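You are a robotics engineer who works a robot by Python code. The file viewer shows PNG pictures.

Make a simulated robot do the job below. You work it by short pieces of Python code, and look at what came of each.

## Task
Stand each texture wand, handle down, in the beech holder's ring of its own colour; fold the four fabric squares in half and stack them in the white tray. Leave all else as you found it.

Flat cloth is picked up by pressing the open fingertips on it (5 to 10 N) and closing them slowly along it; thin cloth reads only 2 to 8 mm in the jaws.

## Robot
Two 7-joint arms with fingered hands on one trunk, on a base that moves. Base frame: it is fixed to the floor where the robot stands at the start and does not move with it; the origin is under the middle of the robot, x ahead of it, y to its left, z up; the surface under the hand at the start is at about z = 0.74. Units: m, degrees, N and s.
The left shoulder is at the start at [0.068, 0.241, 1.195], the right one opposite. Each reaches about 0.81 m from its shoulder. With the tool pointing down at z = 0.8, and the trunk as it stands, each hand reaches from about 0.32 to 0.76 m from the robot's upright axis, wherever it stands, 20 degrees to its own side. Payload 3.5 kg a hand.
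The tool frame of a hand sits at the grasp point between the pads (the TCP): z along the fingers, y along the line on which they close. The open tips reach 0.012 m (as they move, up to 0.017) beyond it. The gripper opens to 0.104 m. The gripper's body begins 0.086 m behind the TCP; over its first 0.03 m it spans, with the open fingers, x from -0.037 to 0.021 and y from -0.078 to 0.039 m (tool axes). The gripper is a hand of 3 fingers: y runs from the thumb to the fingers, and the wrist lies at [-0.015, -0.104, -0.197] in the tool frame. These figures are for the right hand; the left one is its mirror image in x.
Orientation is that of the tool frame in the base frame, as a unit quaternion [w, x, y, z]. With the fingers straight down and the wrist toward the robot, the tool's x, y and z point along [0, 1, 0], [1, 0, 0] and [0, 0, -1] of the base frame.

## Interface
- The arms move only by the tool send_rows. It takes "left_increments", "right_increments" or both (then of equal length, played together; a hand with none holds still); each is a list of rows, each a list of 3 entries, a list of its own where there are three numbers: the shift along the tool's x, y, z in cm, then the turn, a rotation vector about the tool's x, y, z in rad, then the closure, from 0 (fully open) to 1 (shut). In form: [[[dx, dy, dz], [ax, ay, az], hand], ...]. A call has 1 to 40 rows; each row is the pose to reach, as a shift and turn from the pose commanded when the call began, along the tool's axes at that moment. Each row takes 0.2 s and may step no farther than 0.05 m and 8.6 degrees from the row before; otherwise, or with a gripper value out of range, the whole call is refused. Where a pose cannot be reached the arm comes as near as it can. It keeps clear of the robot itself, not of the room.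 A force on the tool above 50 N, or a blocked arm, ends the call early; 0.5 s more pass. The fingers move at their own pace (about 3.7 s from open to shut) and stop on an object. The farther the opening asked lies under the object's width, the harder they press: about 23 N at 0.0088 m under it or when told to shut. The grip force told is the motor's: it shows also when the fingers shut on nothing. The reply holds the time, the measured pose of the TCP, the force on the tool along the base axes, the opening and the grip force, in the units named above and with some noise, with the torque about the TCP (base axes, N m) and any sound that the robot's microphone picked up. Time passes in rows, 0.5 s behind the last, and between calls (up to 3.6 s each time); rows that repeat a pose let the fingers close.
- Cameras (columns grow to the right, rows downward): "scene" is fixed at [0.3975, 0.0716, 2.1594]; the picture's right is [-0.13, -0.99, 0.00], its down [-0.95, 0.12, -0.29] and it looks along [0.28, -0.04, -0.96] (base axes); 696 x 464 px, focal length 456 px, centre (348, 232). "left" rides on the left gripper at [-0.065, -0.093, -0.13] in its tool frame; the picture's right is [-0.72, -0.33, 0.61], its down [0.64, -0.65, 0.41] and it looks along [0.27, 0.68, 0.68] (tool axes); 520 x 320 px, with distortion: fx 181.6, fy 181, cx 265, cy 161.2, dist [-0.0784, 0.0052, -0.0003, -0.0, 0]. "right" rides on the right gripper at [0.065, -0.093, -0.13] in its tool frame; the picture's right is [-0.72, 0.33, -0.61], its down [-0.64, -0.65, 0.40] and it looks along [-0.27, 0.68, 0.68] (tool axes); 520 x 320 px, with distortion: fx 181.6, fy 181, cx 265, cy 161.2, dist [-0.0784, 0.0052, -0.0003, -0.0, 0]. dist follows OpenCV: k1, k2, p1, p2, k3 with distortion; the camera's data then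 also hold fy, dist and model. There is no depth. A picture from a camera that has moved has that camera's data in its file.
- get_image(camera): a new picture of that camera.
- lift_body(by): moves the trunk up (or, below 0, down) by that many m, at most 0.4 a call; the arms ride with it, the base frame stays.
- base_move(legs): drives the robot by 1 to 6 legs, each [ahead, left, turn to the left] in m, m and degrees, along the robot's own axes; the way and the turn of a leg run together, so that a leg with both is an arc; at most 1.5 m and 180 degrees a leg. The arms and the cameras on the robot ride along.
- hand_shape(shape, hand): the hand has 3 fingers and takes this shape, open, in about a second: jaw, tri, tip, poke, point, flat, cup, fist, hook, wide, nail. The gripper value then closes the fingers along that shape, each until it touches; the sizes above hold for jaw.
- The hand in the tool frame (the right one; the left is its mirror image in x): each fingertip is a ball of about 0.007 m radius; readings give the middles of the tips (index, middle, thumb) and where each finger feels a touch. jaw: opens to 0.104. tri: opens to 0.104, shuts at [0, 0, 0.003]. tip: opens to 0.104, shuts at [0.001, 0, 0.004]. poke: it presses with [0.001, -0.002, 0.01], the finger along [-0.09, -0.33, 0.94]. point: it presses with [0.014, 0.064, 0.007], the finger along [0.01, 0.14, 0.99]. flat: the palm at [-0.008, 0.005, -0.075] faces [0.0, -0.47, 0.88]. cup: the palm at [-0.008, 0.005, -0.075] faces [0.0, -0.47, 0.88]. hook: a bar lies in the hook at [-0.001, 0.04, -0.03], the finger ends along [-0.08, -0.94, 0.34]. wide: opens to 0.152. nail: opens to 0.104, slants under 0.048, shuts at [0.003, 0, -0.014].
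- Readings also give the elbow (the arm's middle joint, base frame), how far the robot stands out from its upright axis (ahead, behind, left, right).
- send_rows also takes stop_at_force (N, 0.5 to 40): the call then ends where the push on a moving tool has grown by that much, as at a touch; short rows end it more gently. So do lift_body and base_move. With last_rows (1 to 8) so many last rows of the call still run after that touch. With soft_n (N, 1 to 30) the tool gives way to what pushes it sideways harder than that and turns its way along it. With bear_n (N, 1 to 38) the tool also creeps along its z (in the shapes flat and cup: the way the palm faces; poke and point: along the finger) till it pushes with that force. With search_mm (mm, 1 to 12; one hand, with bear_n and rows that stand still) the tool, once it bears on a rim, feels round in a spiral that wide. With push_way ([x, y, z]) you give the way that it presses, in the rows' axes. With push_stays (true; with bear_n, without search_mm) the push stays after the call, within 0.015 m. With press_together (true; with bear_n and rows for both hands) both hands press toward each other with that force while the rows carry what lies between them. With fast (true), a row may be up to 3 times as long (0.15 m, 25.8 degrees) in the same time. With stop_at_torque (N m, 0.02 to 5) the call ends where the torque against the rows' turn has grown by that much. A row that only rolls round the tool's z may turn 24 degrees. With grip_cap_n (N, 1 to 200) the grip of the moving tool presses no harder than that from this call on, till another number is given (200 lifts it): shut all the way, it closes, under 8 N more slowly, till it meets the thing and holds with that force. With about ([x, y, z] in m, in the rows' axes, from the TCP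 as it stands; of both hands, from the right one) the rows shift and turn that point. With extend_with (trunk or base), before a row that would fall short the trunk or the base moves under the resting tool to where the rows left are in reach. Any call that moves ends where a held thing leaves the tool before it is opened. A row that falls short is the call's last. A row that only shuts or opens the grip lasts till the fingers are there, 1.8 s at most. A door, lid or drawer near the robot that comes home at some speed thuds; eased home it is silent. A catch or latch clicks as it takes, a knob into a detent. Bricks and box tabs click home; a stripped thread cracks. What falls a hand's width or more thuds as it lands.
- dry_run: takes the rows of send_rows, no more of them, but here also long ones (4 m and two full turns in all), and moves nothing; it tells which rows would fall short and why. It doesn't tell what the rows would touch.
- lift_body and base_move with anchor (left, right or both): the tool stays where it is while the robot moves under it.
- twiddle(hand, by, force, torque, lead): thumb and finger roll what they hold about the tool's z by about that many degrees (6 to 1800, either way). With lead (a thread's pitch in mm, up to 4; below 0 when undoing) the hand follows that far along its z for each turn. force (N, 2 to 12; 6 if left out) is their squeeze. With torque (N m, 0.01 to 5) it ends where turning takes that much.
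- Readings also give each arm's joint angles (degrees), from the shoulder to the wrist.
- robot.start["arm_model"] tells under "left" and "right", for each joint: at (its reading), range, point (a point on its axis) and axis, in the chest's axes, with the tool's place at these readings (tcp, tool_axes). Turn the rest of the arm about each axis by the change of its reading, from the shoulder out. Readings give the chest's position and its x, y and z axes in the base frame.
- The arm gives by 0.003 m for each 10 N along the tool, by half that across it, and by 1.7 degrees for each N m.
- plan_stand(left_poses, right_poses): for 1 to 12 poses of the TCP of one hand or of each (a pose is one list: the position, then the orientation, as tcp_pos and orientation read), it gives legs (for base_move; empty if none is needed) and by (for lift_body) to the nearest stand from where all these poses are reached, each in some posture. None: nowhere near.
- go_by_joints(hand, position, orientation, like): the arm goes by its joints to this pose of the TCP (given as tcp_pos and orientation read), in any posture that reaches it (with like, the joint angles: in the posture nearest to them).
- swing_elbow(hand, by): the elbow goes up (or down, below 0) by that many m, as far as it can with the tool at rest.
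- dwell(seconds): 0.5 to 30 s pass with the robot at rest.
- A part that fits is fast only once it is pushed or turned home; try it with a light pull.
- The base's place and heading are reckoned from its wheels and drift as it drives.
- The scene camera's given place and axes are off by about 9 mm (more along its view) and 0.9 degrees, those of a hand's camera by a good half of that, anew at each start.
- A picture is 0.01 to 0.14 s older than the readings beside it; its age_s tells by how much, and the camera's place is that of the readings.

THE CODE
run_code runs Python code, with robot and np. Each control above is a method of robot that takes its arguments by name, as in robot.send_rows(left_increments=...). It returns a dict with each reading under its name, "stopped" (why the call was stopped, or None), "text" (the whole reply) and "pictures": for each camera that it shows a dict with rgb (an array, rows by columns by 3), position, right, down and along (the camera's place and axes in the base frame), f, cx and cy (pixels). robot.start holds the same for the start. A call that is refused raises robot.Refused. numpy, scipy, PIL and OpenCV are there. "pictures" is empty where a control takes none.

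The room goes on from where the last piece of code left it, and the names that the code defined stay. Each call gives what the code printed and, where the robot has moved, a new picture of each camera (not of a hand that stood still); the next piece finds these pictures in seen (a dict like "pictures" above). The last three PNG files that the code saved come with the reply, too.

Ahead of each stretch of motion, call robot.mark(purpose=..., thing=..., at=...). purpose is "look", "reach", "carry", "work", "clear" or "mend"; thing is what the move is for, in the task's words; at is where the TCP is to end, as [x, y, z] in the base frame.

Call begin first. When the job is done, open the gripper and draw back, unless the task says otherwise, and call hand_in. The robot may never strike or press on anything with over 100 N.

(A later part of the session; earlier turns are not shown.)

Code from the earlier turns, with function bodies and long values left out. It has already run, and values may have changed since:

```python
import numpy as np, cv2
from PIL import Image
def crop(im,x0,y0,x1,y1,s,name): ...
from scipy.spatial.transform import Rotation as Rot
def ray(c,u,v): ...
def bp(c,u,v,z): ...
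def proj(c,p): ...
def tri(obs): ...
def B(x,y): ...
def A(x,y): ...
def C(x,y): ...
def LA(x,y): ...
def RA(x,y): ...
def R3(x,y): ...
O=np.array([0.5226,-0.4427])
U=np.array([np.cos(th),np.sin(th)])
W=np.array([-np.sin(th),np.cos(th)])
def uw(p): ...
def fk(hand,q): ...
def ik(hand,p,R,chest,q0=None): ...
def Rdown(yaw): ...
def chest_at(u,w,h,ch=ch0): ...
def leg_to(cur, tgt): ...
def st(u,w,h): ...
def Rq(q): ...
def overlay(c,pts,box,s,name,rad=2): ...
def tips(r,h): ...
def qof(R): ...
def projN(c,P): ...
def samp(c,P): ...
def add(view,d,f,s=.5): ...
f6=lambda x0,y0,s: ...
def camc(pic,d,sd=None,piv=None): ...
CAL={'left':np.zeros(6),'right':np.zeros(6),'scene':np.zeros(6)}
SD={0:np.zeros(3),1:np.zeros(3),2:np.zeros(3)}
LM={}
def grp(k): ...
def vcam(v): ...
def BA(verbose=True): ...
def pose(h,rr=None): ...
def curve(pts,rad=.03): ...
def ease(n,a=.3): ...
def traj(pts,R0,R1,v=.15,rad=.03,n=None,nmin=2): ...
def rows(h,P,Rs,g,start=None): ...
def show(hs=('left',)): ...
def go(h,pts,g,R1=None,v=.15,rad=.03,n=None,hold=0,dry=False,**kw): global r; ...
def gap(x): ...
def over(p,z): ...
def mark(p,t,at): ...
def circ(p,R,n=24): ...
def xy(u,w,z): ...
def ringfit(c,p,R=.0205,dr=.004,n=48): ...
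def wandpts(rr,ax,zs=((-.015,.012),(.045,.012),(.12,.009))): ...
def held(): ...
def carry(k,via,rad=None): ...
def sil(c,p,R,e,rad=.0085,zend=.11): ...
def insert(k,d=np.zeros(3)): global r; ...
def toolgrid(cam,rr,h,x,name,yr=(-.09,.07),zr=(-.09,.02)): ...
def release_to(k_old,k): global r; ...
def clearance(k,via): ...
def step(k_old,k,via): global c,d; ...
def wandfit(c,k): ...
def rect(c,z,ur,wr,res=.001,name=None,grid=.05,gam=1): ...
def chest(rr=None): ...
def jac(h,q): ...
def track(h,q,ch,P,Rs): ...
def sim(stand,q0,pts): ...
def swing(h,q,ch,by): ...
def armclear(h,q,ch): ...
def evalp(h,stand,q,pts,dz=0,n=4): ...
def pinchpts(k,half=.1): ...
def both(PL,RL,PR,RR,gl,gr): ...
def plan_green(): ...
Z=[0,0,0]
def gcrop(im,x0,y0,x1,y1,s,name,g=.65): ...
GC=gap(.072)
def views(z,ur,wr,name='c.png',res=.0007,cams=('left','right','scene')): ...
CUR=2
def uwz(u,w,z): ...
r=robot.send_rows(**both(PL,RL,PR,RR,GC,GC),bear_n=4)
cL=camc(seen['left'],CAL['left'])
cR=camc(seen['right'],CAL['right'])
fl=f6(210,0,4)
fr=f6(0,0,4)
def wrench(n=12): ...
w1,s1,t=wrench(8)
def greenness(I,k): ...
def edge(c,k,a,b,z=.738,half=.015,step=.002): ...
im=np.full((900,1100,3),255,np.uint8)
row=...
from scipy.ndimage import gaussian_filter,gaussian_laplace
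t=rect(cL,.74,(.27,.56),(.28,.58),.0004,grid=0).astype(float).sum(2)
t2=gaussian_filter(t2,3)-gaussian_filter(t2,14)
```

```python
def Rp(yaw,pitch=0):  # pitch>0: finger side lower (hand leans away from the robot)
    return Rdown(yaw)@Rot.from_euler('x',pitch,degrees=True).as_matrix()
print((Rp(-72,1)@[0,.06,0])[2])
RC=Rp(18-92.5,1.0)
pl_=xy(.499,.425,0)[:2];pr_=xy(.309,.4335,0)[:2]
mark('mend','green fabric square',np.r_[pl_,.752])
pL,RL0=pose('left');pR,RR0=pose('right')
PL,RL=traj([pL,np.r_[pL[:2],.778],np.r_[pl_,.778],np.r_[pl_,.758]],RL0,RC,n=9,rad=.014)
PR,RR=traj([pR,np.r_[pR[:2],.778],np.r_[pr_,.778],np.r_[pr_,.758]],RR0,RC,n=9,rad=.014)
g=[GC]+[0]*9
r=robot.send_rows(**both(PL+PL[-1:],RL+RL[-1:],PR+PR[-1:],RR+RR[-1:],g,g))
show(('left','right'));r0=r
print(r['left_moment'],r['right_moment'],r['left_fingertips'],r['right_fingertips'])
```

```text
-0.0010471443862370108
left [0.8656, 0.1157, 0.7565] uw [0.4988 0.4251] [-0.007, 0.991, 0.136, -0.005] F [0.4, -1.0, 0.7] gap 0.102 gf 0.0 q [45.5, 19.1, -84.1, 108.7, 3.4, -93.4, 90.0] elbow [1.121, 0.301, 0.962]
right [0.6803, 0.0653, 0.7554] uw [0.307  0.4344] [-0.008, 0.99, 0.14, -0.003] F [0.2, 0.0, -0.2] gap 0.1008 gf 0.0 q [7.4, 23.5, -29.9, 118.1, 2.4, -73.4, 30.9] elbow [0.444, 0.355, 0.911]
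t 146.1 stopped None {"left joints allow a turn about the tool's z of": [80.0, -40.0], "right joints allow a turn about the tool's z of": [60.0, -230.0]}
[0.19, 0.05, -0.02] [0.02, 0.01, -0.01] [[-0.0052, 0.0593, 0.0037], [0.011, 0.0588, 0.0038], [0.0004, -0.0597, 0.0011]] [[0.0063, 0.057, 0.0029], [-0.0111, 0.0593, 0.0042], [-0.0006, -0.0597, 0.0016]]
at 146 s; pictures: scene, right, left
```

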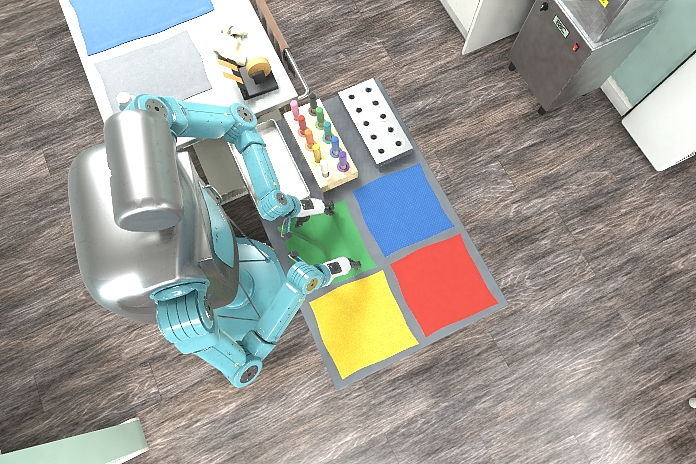

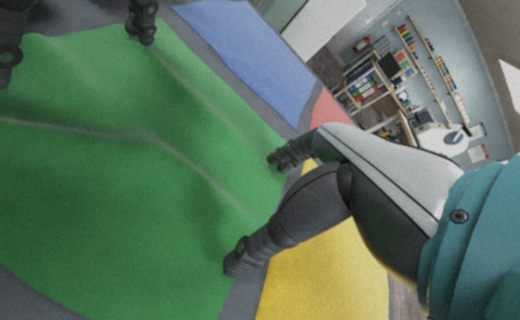

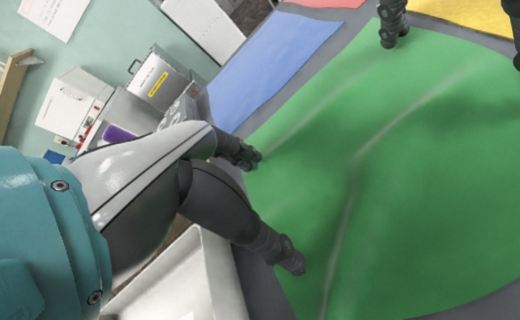

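```python
def cop(h,r1,r0):
    F=np.array(r1[h+'_contact_force'])-r0[h+'_contact_force'];M=np.array(r1[h+'_moment'])-r0[h+'_moment']
    rz=-.012;ry=(M[0]+rz*F[1])/F[2];rx=(rz*F[0]-M[1])/F[2]
    return (pose(h,r1)[1].T@np.array([rx,ry,0]))[:2],F
mark('work','green fabric square',np.r_[pl_,.752])
rw=[[Z,Z,0.]]*5
r=robot.send_rows(left_increments=rw,right_increments=rw,bear_n=7)
show(('left','right'));print(r['left_moment'],r['right_moment'],r['left_fingertips'],r['right_fingertips'])
print(cop('left',r,r0),cop('right',r,r0))
```

```text
left [0.8646, 0.1157, 0.7525] uw [0.4978 0.4254] [-0.004, 0.991, 0.137, -0.004] F [1.4, 0.6, 6.2] gap 0.099 gf 0.1 q [45.1, 18.8, -84.4, 107.8, 2.5, -92.8, 90.3] elbow [1.119, 0.302, 0.961]
right [0.6803, 0.0648, 0.7512] uw [0.3068 0.4339] [0.0, 0.99, 0.138, -0.003] F [-0.6, 1.9, 7.9] gap 0.1028 gf 0.0 q [6.7, 23.4, -30.1, 117.4, 1.1, -71.5, 31.3] elbow [0.444, 0.359, 0.91]
t 147.5 stopped None {'left_mean force': [1.2, 0.05, 3.9], 'right_mean force': [-0.17, 1.21, 4.94], "left joints allow a turn about the tool's z of": [80.0, -40.0], "right joints allow a turn about the tool's z of": [50.0, -230.0]}
[-0.21, -0.01, -0.03] [-0.43, 0.08, -0.11] [[-0.0052, 0.0593, 0.0037], [0.011, 0.0588, 0.0038], [0.0004, -0.0597, 0.0011]] [[0.0063, 0.057, 0.0029], [-0.0111, 0.0593, 0.0042], [-0.0006, -0.0597, 0.0016]]
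(array([-0.0123,  0.0757]), array([1. , 1.6, 5.5])) (array([-0.0231,  0.0541]), array([-0.8,  1.9,  8.1]))
at 148 s; pictures: scene, right, left
```

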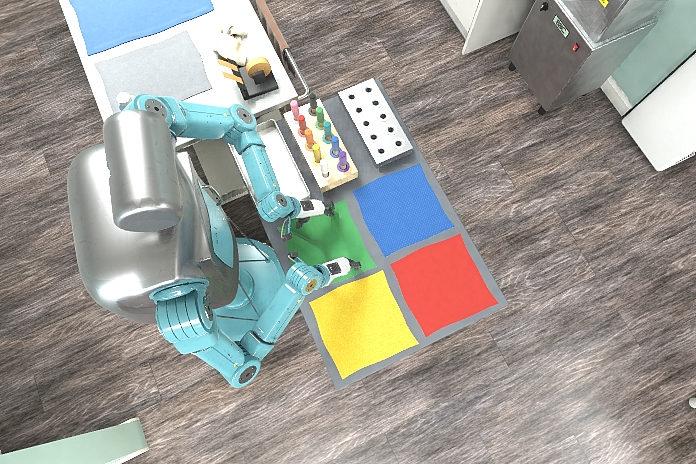

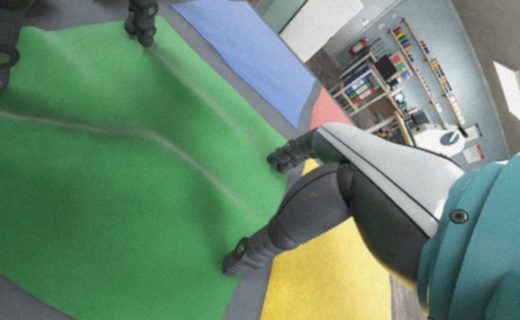

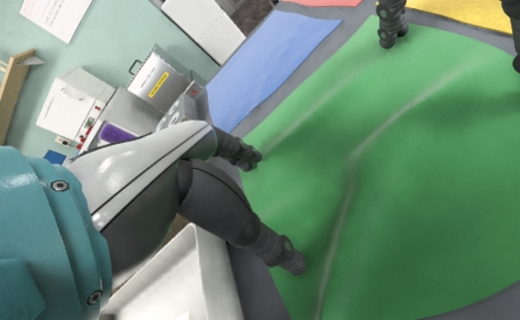

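```python
a=np.radians(-1.5)
rw=[[Z,[a*f,0,0],0.] for f in (.5,1,1,1)]
r=robot.send_rows(left_increments=rw,right_increments=rw,bear_n=7)
show(('left','right'));print(r['left_moment'],r['right_moment'],r['left_fingertips'],r['right_fingertips'])
print(cop('left',r,r0),cop('right',r,r0))
```

```text
left [0.865, 0.1163, 0.7514] uw [0.4984 0.4258] [0.01, 0.991, 0.135, 0.0] F [0.7, 1.0, 6.6] gap 0.0994 gf 0.0 q [44.8, 18.8, -85.4, 108.0, 0.3, -93.0, 90.8] elbow [1.119, 0.304, 0.959]
right [0.68, 0.0652, 0.7503] uw [0.3066 0.4344] [0.008, 0.991, 0.136, -0.004] F [0.3, 0.9, 6.1] gap 0.103 gf 0.1 q [5.9, 23.4, -30.1, 117.6, -0.3, -70.5, 31.8] elbow [0.444, 0.363, 0.91]
t 148.5 stopped None {'left_mean force': [1.24, 0.79, 6.17], 'right_mean force': [-0.09, 0.73, 5.93], "left joints allow a turn about the tool's z of": [90.0, -40.0], "right joints allow a turn about the tool's z of": [50.0, -230.0]}
[-0.2, -0.16, 0.05] [-0.06, 0.14, -0.16] [[-0.0052, 0.0593, 0.0037], [0.011, 0.0588, 0.0038], [0.0004, -0.0597, 0.0011]] [[0.0063, 0.057, 0.0029], [-0.0111, 0.0593, 0.0042], [-0.0006, -0.0597, 0.0016]]
(array([0.0149, 0.077 ]), array([0.3, 2. , 5.9])) (array([-0.0239,  0.0083]), array([0.1, 0.9, 6.3]))
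at 149 s; pictures: scene
```

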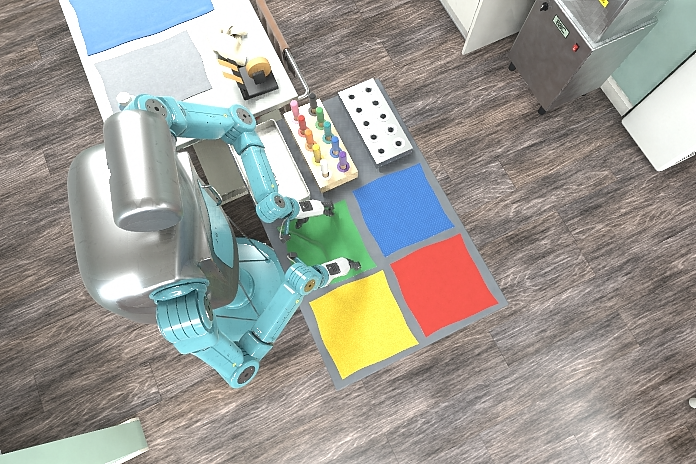

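```python
ops=list(np.arange(.1,.003,-.004))
def closing(p0_,p1_):
    rw=[]
    for o in ops:
        f=np.clip((.1-o)/.03,0,1);rw.append([[0,0,0],[float(np.radians(p0_+(p1_-p0_)*f)+1e-4*len(rw)),0,0],gap(o)])
    return rw+[[rw[-1][0],rw[-1][1],1.0]]*2
r=robot.send_rows(left_increments=closing(-.4,.3),right_increments=closing(0,.3),bear_n=7,grip_cap_n=10)
show(('left','right'));print(r['left_moment'],r['right_moment'],r['left_fingertips'],r['right_fingertips'])
def handviews(g=.7):
    a=robot.get_image(camera='left')['pictures']['left'];b=robot.get_image(camera='right')['pictures']['right']
    gcrop(a['rgb'],190,0,520,320,3,'a.png',g);gcrop(b['rgb'],0,0,330,320,3,'b.png',g)
    return camc(a,CAL['left'],SD[CUR]),camc(b,CAL['right'],SD[CUR])
cL,cR=handviews()
```

```text
left [0.8652, 0.1139, 0.7516] uw [0.4978 0.4235] [0.004, 0.991, 0.133, -0.002] F [1.6, -4.2, 7.2] gap 0.0189 gf 10.0 q [44.9, 18.9, -84.7, 107.7, 1.3, -92.5, 90.1] elbow [1.12, 0.303, 0.96]
right [0.6811, 0.0635, 0.7498] uw [0.3072 0.4324] [0.007, 0.99, 0.138, -0.002] F [1.4, -1.8, 7.5] gap 0.0181 gf 10.2 q [6.2, 23.3, -30.1, 117.3, 0.2, -70.4, 31.4] elbow [0.444, 0.361, 0.91]
t 155.9 stopped None {'left_mean force': [1.53, -4.33, 6.96], 'right_mean force': [1.47, -2.0, 7.44], "left joints allow a turn about the tool's z of": [90.0, -40.0], "right joints allow a turn about the tool's z of": [50.0, -230.0]}
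[0.01, -0.02, -0.08] [-0.1, 0.03, 0.04] [[-0.0055, 0.0099, 0.0017], [0.0116, 0.0182, 0.0028], [-0.0013, -0.0055, -0.0001]] [[0.0071, 0.0101, 0.002], [-0.0111, 0.016, 0.0038], [0.0024, -0.0066, 0.0002]]
at 156 s; pictures: scene, right, left, a.png, b.png
```

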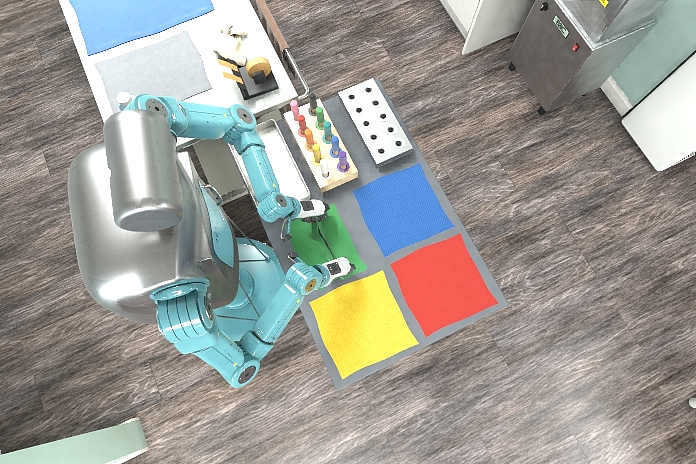

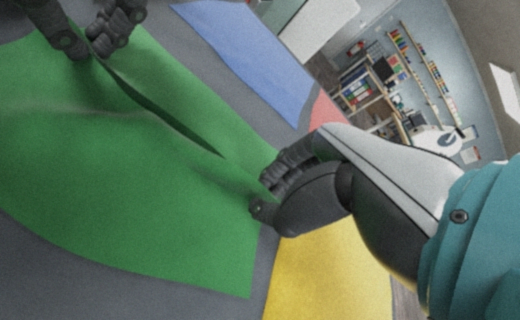

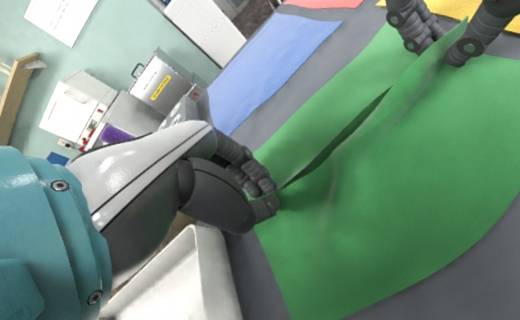

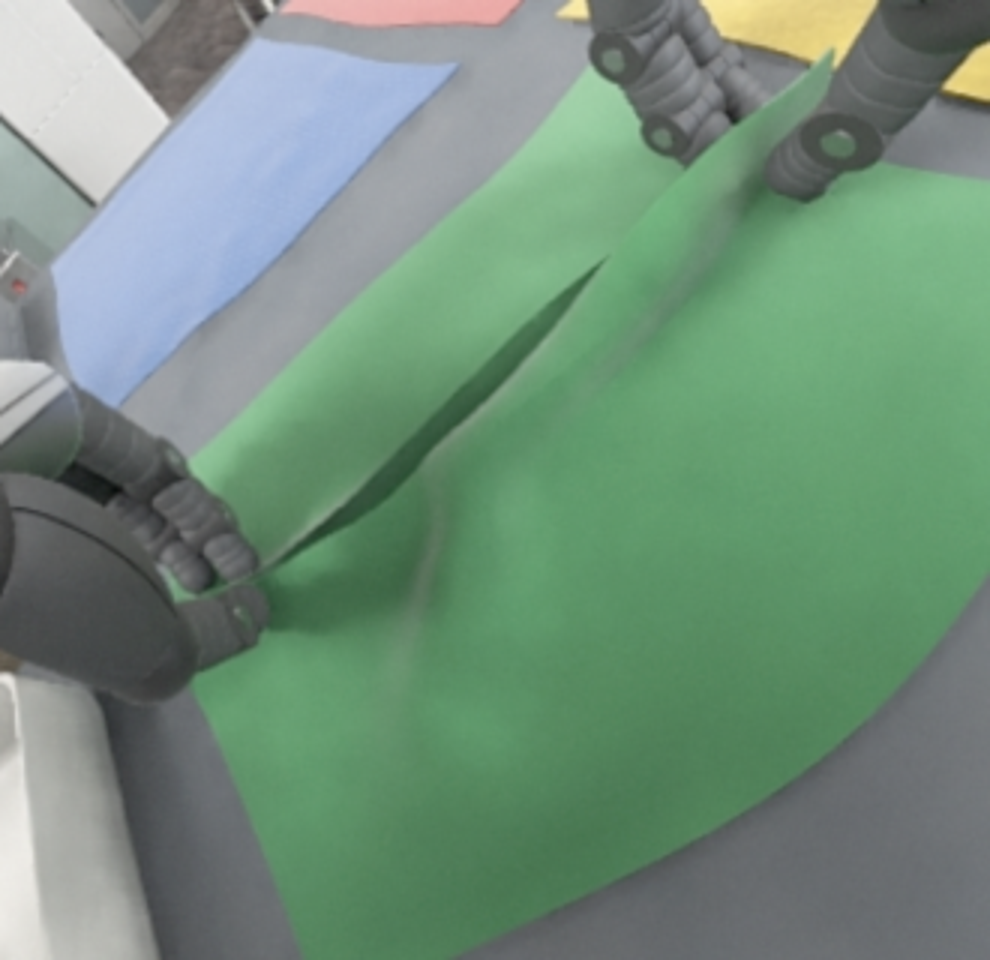

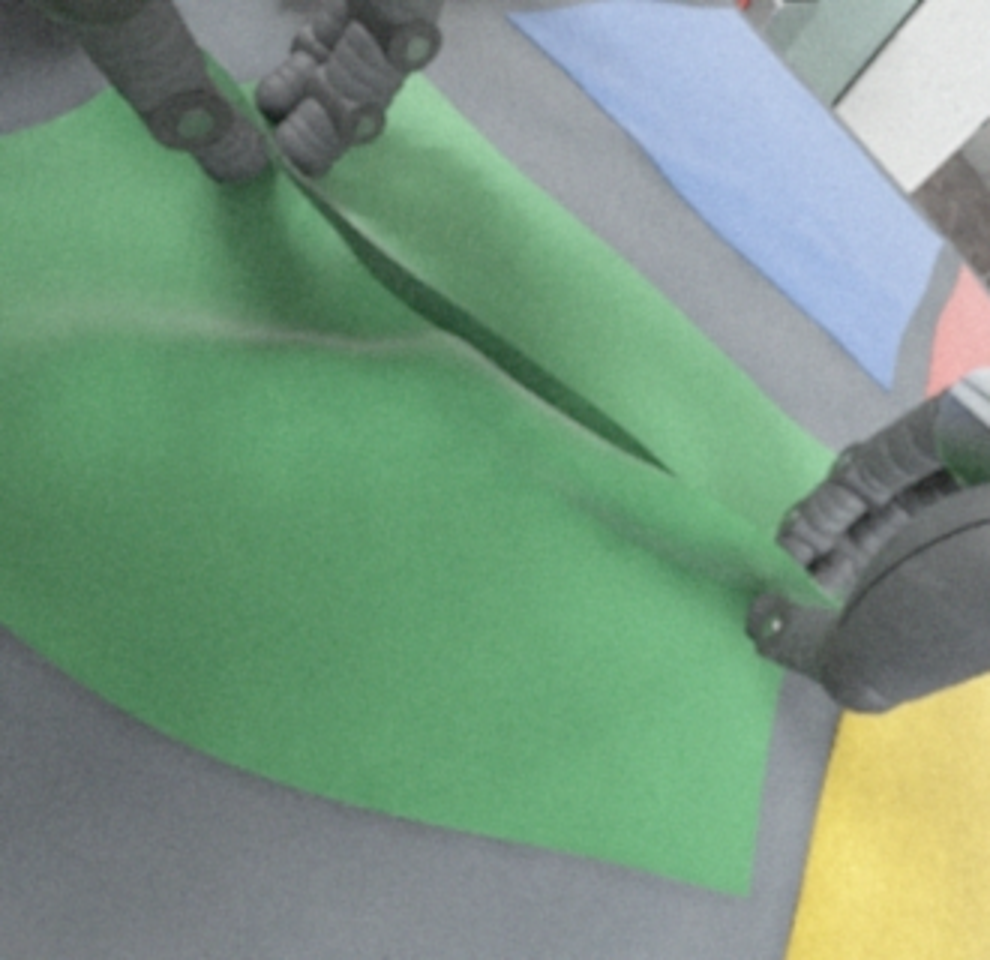

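```python
fa=f6(190,0,3);fb=f6(0,0,3)
def q(c,f,x,y,z=.738): return np.round(uw(bp(c,*f(x,y),z)),3).tolist()
print('far-left corner',q(cR,fb,413,70),'far edge',q(cR,fb,520,170),q(cR,fb,700,335),q(cR,fb,830,450),'far-right',q(cL,fa,590,65))
print('near-right',q(cR,fb,750,895),'near edge',q(cR,fb,300,793),q(cR,fb,0,625),q(cL,fa,450,958),'left edge',q(cL,fa,300,958),q(cL,fa,190,690),'right edge',q(cR,fb,782,675))
for n,a,b in [('slit right end',(605,258),(672,472)),('centre',(432,458),(447,335)),('right crest end',(833,47),(842,608)),('left crest end',(165,580),(205,50))]:
    p,e=tri([(cL,*fa(*a)),(cR,*fb(*b))]);print(n,uw(p),round(p[2],4),e)
def rect(c,z,ur,wr,res=.001,name=None,grid=.05,gam=1):
    us=np.arange(*ur,res);ws=np.arange(*wr,res)
    Uu,Ww=np.meshgrid(us[::-1],ws);P=np.c_[O+Uu.reshape(-1,1)*U+Ww.reshape(-1,1)*W,np.full(Uu.size,z)]
    im=samp(c,P);uv=projN(c,P);H_,W_=c['rgb'].shape[:2]
    q=P-c['position'];bad=(uv[:,0]<0)|(uv[:,0]>W_-1)|(uv[:,1]<0)|(uv[:,1]>H_-1)|((q@c['along'])<.33*np.linalg.norm(q,axis=1))
    im[bad]=0
    im=(255*(im.reshape(*Uu.shape,3)/255)**gam).astype(np.uint8).copy()
    if grid:
        for u in np.arange(-1,2,.05):
            j=int(round((us[-1]-u)/res))
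            if 0<=j<im.shape[1]: im[16::4,j]=(255,0,255);cv2.putText(im,'%d'%round(u*100),(j-9,12),0,.45,(255,0,255),1)
        for w in np.arange(-1,2,.05):
            j=int(round((w-ws[0])/res))
            if 0<=j<im.shape[0]: im[j,22::4]=(255,0,255);cv2.putText(im,'%d'%round(w*100),(1,j+5),0,.45,(255,0,255),1)
    if name: Image.fromarray(im).save(name)
    return im
views(.738,(.25,.58),(.27,.6))
```

```text
far-left corner [0.516, 0.346] far edge [0.466, 0.348] [0.379, 0.35] [0.306, 0.349] far-right [0.28, 0.342]
near-right [0.279, 0.508] near edge [0.382, 0.528] [0.438, 0.531] [0.495, 0.526] left edge [0.53, 0.513] [0.533, 0.434] right edge [0.292, 0.449]
slit right end [0.3595 0.4263] 0.7556 [array([0.2, 0.2]), array([ 0.2, -0.2])]
centre [0.4263 0.4342] 0.7512 [array([0.1, 0.1]), array([ 0.1, -0.1])]
right crest end [0.3014 0.4397] 0.7726 [array([0.5, 0.6]), array([ 0.4, -0.5])]
left crest end [0.5011 0.4291] 0.7754 [array([3.7, 3.4]), array([ 3.8, -5.2])]
at 156 s; pictures: c.png
```

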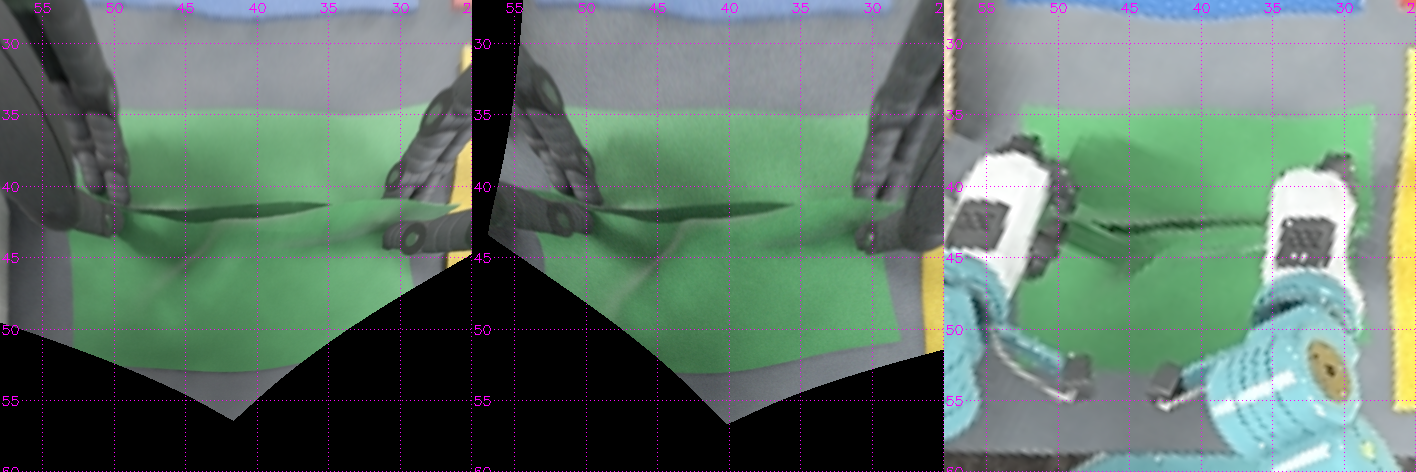

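```python
RC=Rp(18-92.5,0)
mark('work','green fabric square',np.r_[pl_,.9])
pL,RL0=pose('left');pR,RR0=pose('right')
PL,RL=traj([pL,np.r_[pl_+U*.001,.792]],RL0,RC,n=5);PR,RR=traj([pR,np.r_[pr_-U*.003,.792]],RR0,RC,n=5)
r=robot.send_rows(**both(PL,RL,PR,RR,1.,1.))
show(('left','right'));print(r['left_fingertips'],r['right_fingertips'])
cL,cR=handviews()
views(.738,(.25,.58),(.27,.6))
```

```text
left [0.8668, 0.1176, 0.7892] uw [0.5005 0.4265] [-0.005, 0.99, 0.137, -0.002] F [-0.1, -1.0, 0.1] gap 0.0095 gf 9.6 q [46.4, 19.1, -81.5, 114.0, 4.7, -99.3, 87.9] elbow [1.122, 0.297, 0.966]
right [0.6788, 0.0653, 0.7886] uw [0.3055 0.4349] [-0.003, 0.991, 0.134, -0.001] F [1.4, 0.2, -0.3] gap 0.0116 gf 10.3 q [8.5, 23.5, -28.5, 123.7, 3.4, -79.6, 30.6] elbow [0.445, 0.35, 0.911]
t 157.4 stopped None {"left joints allow a turn about the tool's z of": [90.0, -70.0], "right joints allow a turn about the tool's z of": [60.0, -240.0]}
[[-0.0061, 0.0088, 0.0026], [0.0108, 0.0113, 0.0029], [-0.001, -0.0061, 0.0012]] [[0.0059, 0.0091, 0.0032], [-0.0106, 0.0124, 0.0019], [0.001, -0.0061, 0.001]]
at 157 s; pictures: scene, right, left, a.png, b.png, c.png
```

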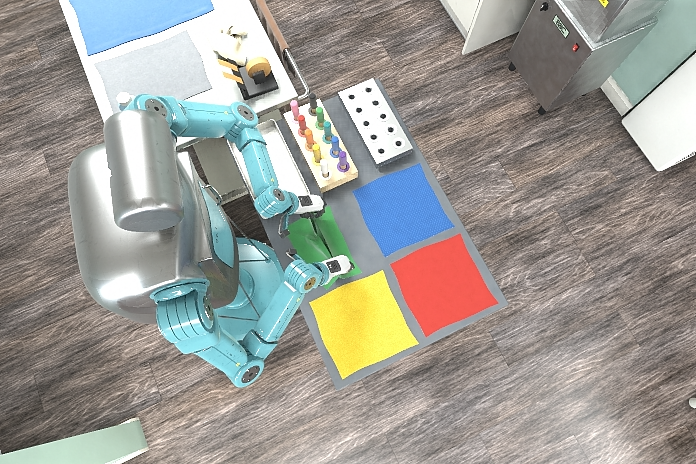

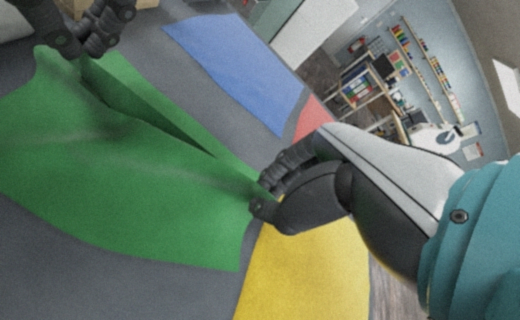

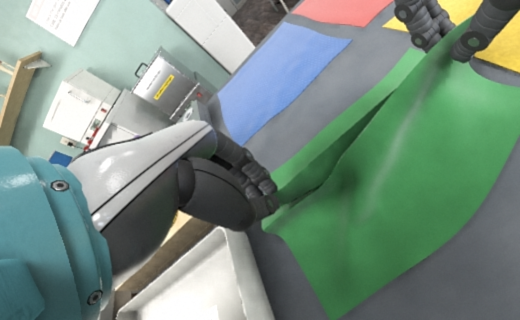

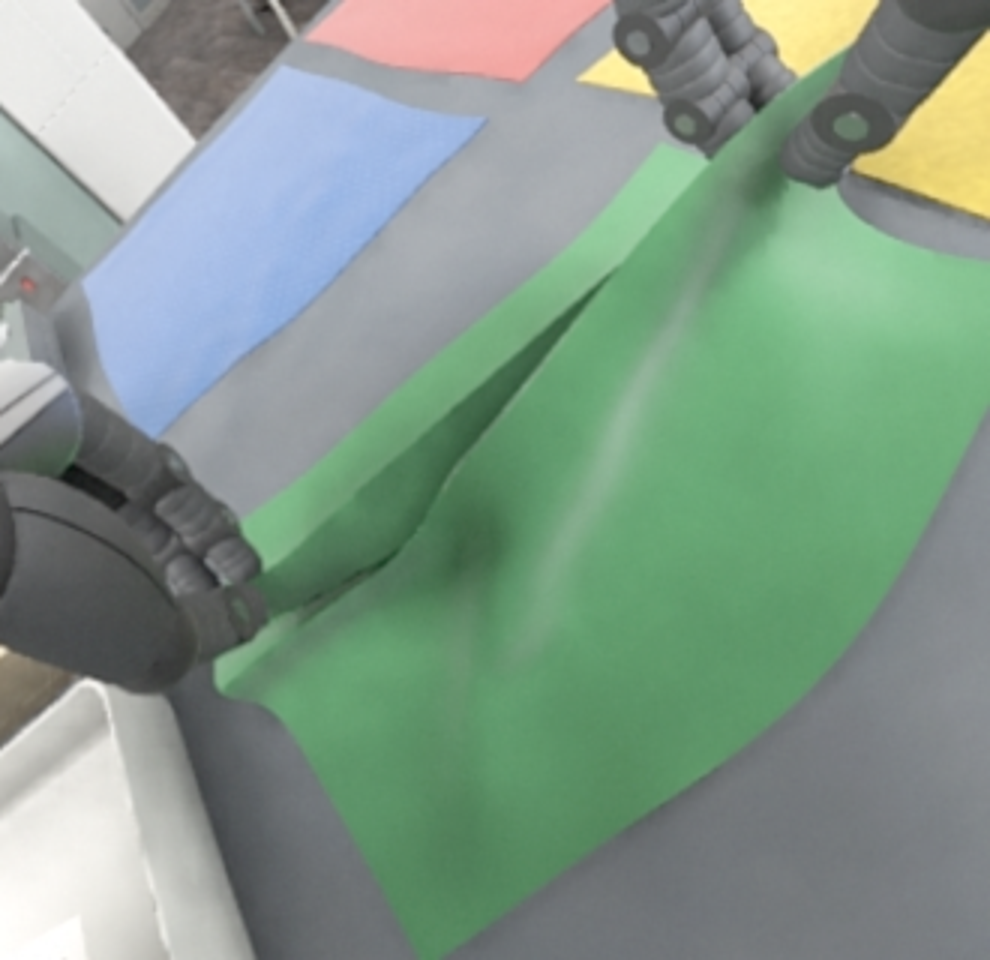

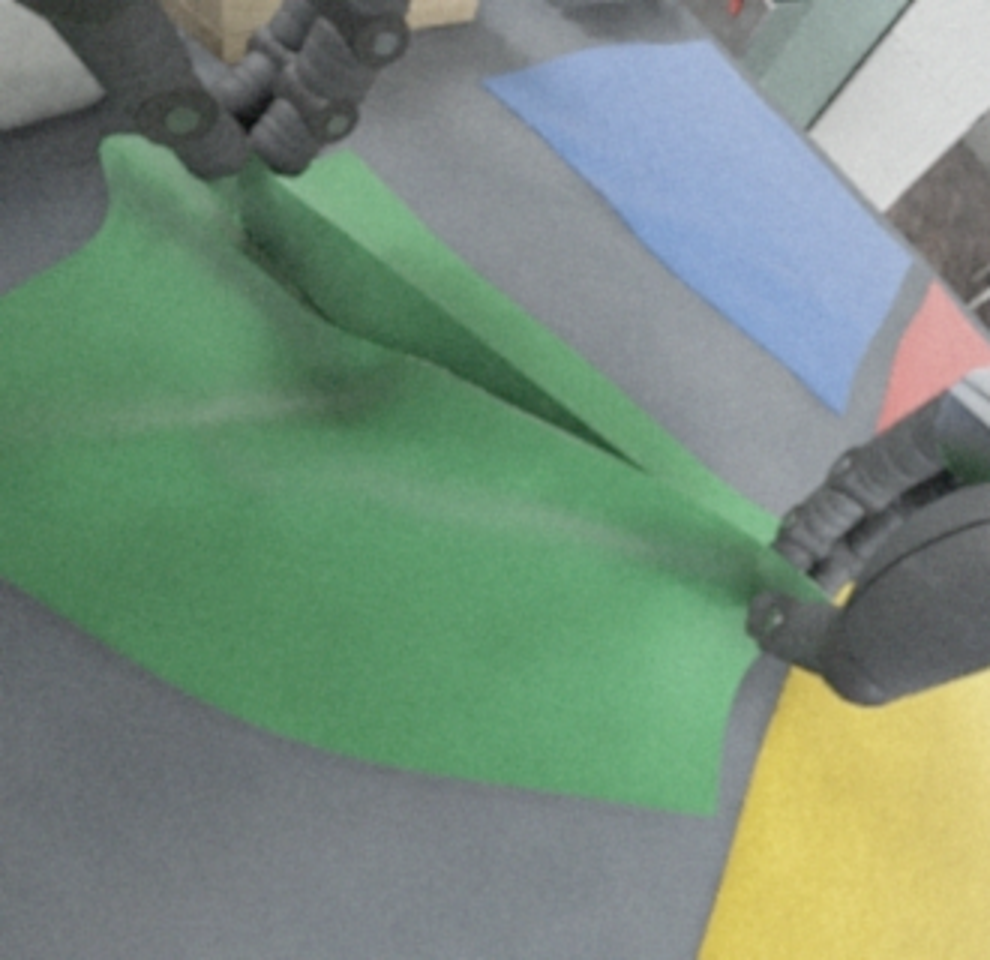

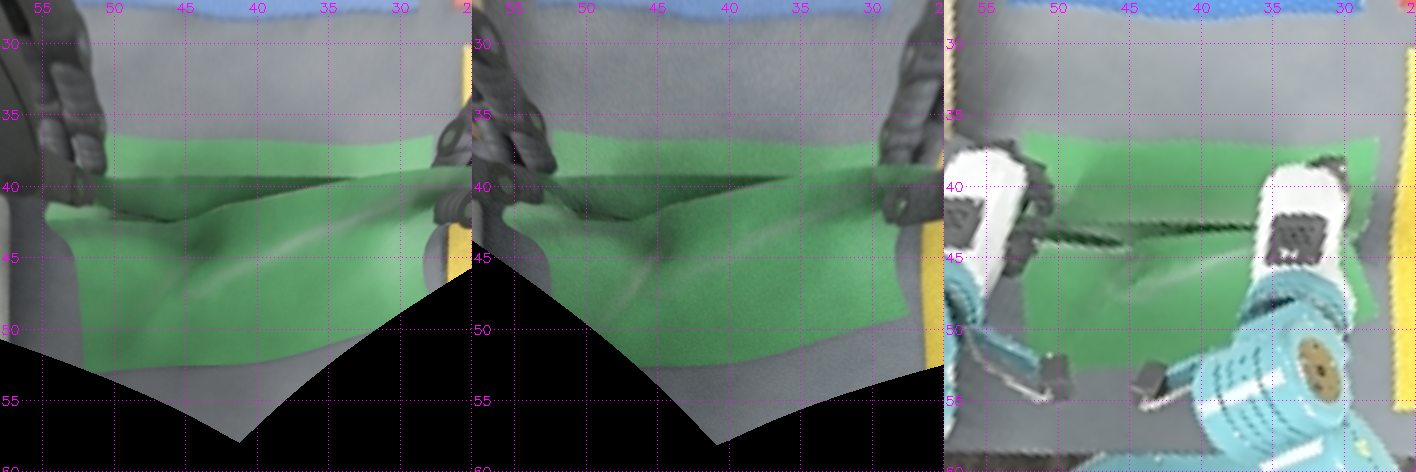

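```python
mark('mend','green fabric square',xy(.5,.39,.8))
pL,RL0=pose('left');pR,RR0=pose('right')
dz=[-.006,-.011,-.013,-.013,-.013,-.008,.002,.014,.022,.025]
dw=[.002,.004,.005,.005,.005,.005,.005,.003,-.002,-.006]
g=[1,1]+[gap(.036)]*8
PL=[pL+np.r_[W*b,a] for a,b in zip(dz,dw)];PR=[pR+np.r_[W*b,a] for a,b in zip(dz,dw)]
r=robot.send_rows(**both(PL,[RC]*10,PR,[RC]*10,g,g))
show(('left','right'))
cL,cR=handviews()
views(.738,(.25,.58),(.27,.6))
```

```text
left [0.8686, 0.112, 0.8136] uw [0.5005 0.4206] [0.0, 0.991, 0.133, 0.002] F [1.0, -0.6, 0.1] gap 0.0351 gf 0.0 q [48.6, 19.0, -80.0, 116.7, 6.7, -102.4, 86.3] elbow [1.123, 0.287, 0.973]
right [0.681, 0.0597, 0.8139] uw [0.3059 0.4289] [-0.003, 0.991, 0.134, -0.001] F [0.5, 0.9, -0.1] gap 0.0353 gf 0.1 q [11.4, 22.8, -27.7, 126.2, 5.1, -84.9, 29.8] elbow [0.45, 0.336, 0.912]
t 159.9 stopped None {"left joints allow a turn about the tool's z of": [260.0, -20.0], "right joints allow a turn about the tool's z of": [70.0, -240.0]}
at 160 s; pictures: scene, right, left, a.png, b.png, c.png
```

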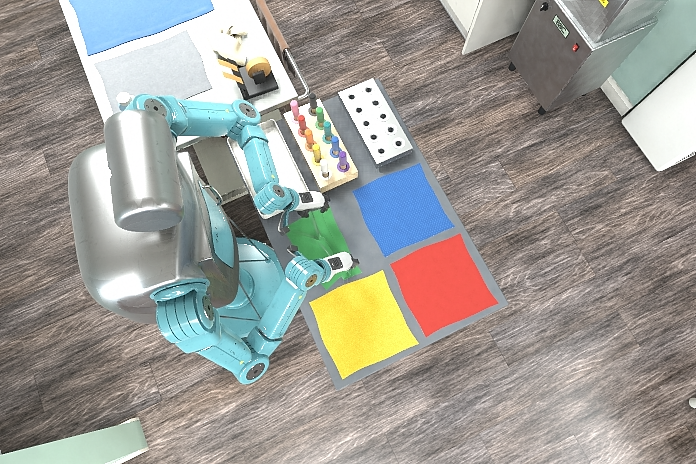

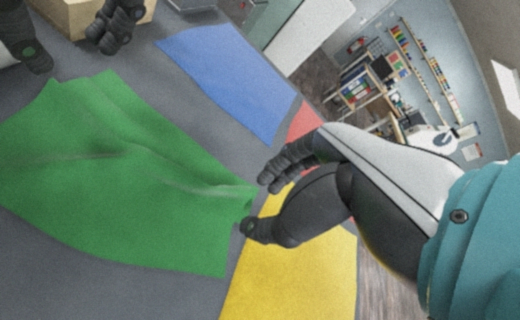

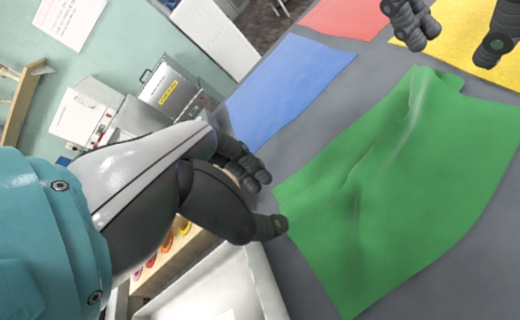

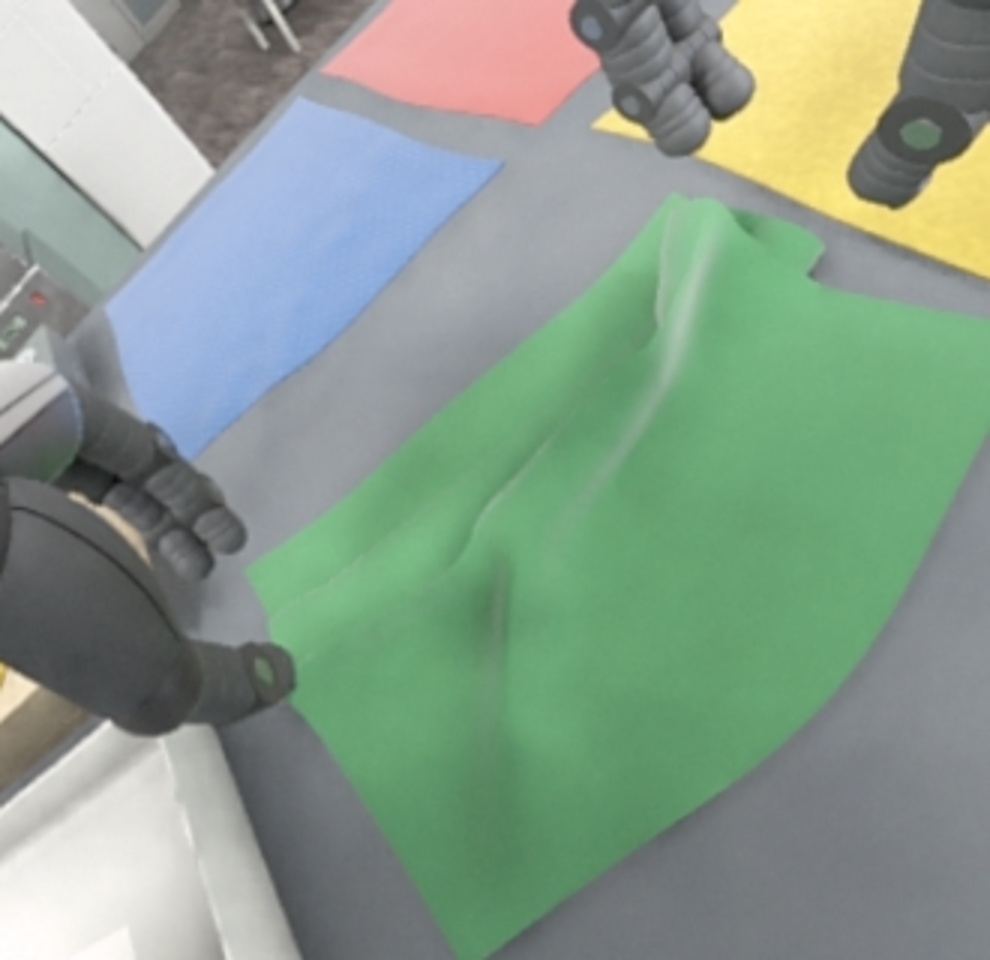

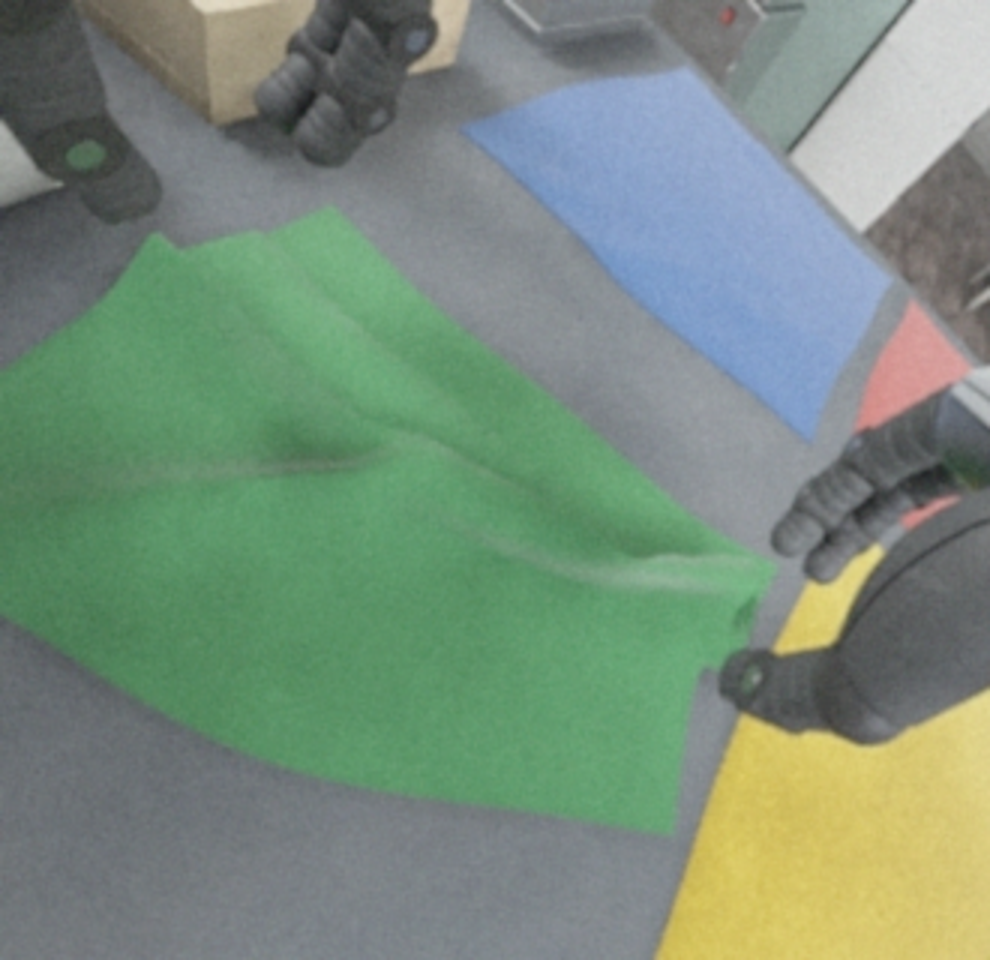

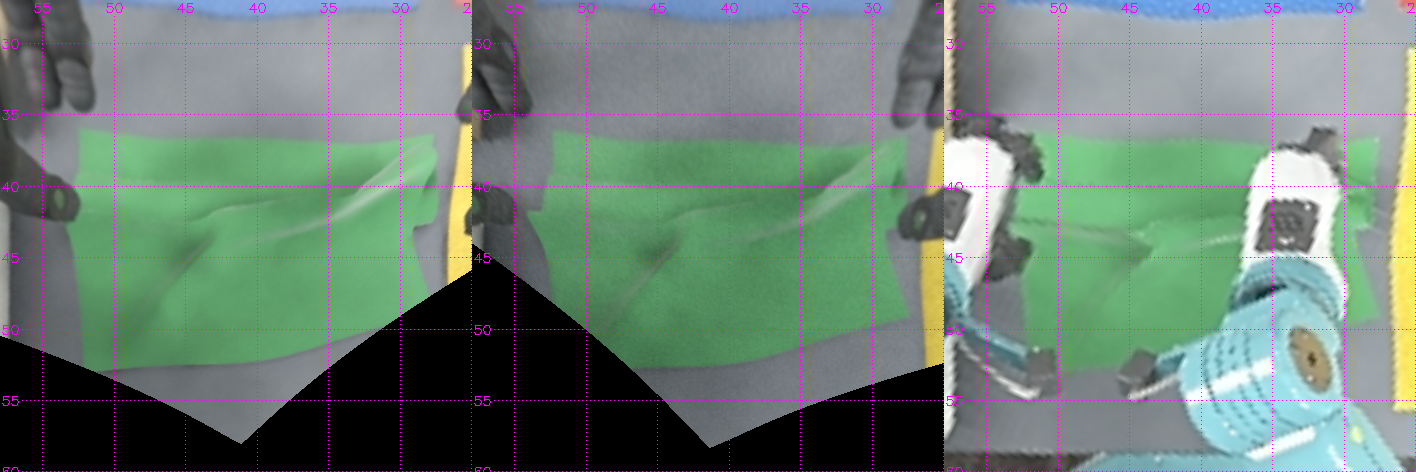

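```python
RC=Rp(18-91.5,0);G6=gap(.06)
a0,b0=xy(.503,.4155,.757),xy(.318,.4175,.757)
mark('mend','green fabric square',a0)
pL,RL0=pose('left');pR,RR0=pose('right')
PL,RL=traj([pL,a0+[0,0,.03],a0],RL0,RC,n=6,rad=.015);PR,RR=traj([pR,b0+[0,0,.03],b0],RR0,RC,n=6,rad=.015)
r=robot.send_rows(**both(PL,RL,PR,RR,G6,G6),grip_cap_n=20)
show(('left','right'))
pL,_=pose('left');pR,_=pose('right')
ops_=[.06]*4+list(np.linspace(.064,.104,11))+[.104]
f=[(o-.06)/.044 for o in ops_]
PL=[np.r_[a0[:2]+W*.001*x,pL[2]] for x in f];PR=[np.r_[b0[:2]+W*.022*x,pR[2]] for x in f];Rs=[Rp(18-91.5,-.6*x) for x in f]
g=[gap(o) for o in ops_]
r=robot.send_rows(**both(PL,Rs,PR,Rs,g,g),bear_n=7)
show(('left','right'))
cL,cR=handviews()
views(.738,(.25,.58),(.27,.6))
```

```text
left [0.8731, 0.108, 0.7568] uw [0.5035 0.4154] [0.0, 0.99, 0.142, 0.002] F [0.5, -0.8, 1.5] gap 0.0572 gf 0.0 q [45.2, 19.4, -83.1, 107.9, 2.4, -93.2, 89.1] elbow [1.122, 0.303, 0.962]
right [0.6965, 0.0526, 0.7571] uw [0.3184 0.4173] [0.002, 0.99, 0.143, 0.001] F [0.2, -0.1, -0.2] gap 0.0584 gf 0.0 q [9.5, 20.7, -30.6, 115.4, 1.1, -72.6, 30.1] elbow [0.46, 0.347, 0.907]
t 161.5 stopped None {"left joints allow a turn about the tool's z of": [90.0, -40.0], "right joints allow a turn about the tool's z of": [50.0, -230.0]}
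left [0.8719, 0.1081, 0.751] uw [0.5024 0.4159] [0.01, 0.989, 0.149, -0.001] F [1.0, 0.0, 7.3] gap 0.0969 gf 0.1 q [44.2, 19.0, -83.5, 106.8, 0.2, -92.5, 90.3] elbow [1.12, 0.306, 0.959]
right [0.6899, 0.0719, 0.7498] uw [0.3181 0.4377] [0.007, 0.989, 0.144, 0.003] F [1.0, -2.9, 8.1] gap 0.104 gf 0.0 q [5.1, 22.2, -30.5, 117.9, -0.7, -70.2, 31.1] elbow [0.449, 0.367, 0.908]
t 165.3 stopped None {"left joints allow a turn about the tool's z of": [90.0, -40.0], "right joints allow a turn about the tool's z of": [50.0, -240.0]}
at 167 s; pictures: scene, right, left, a.png, b.png, c.png
```

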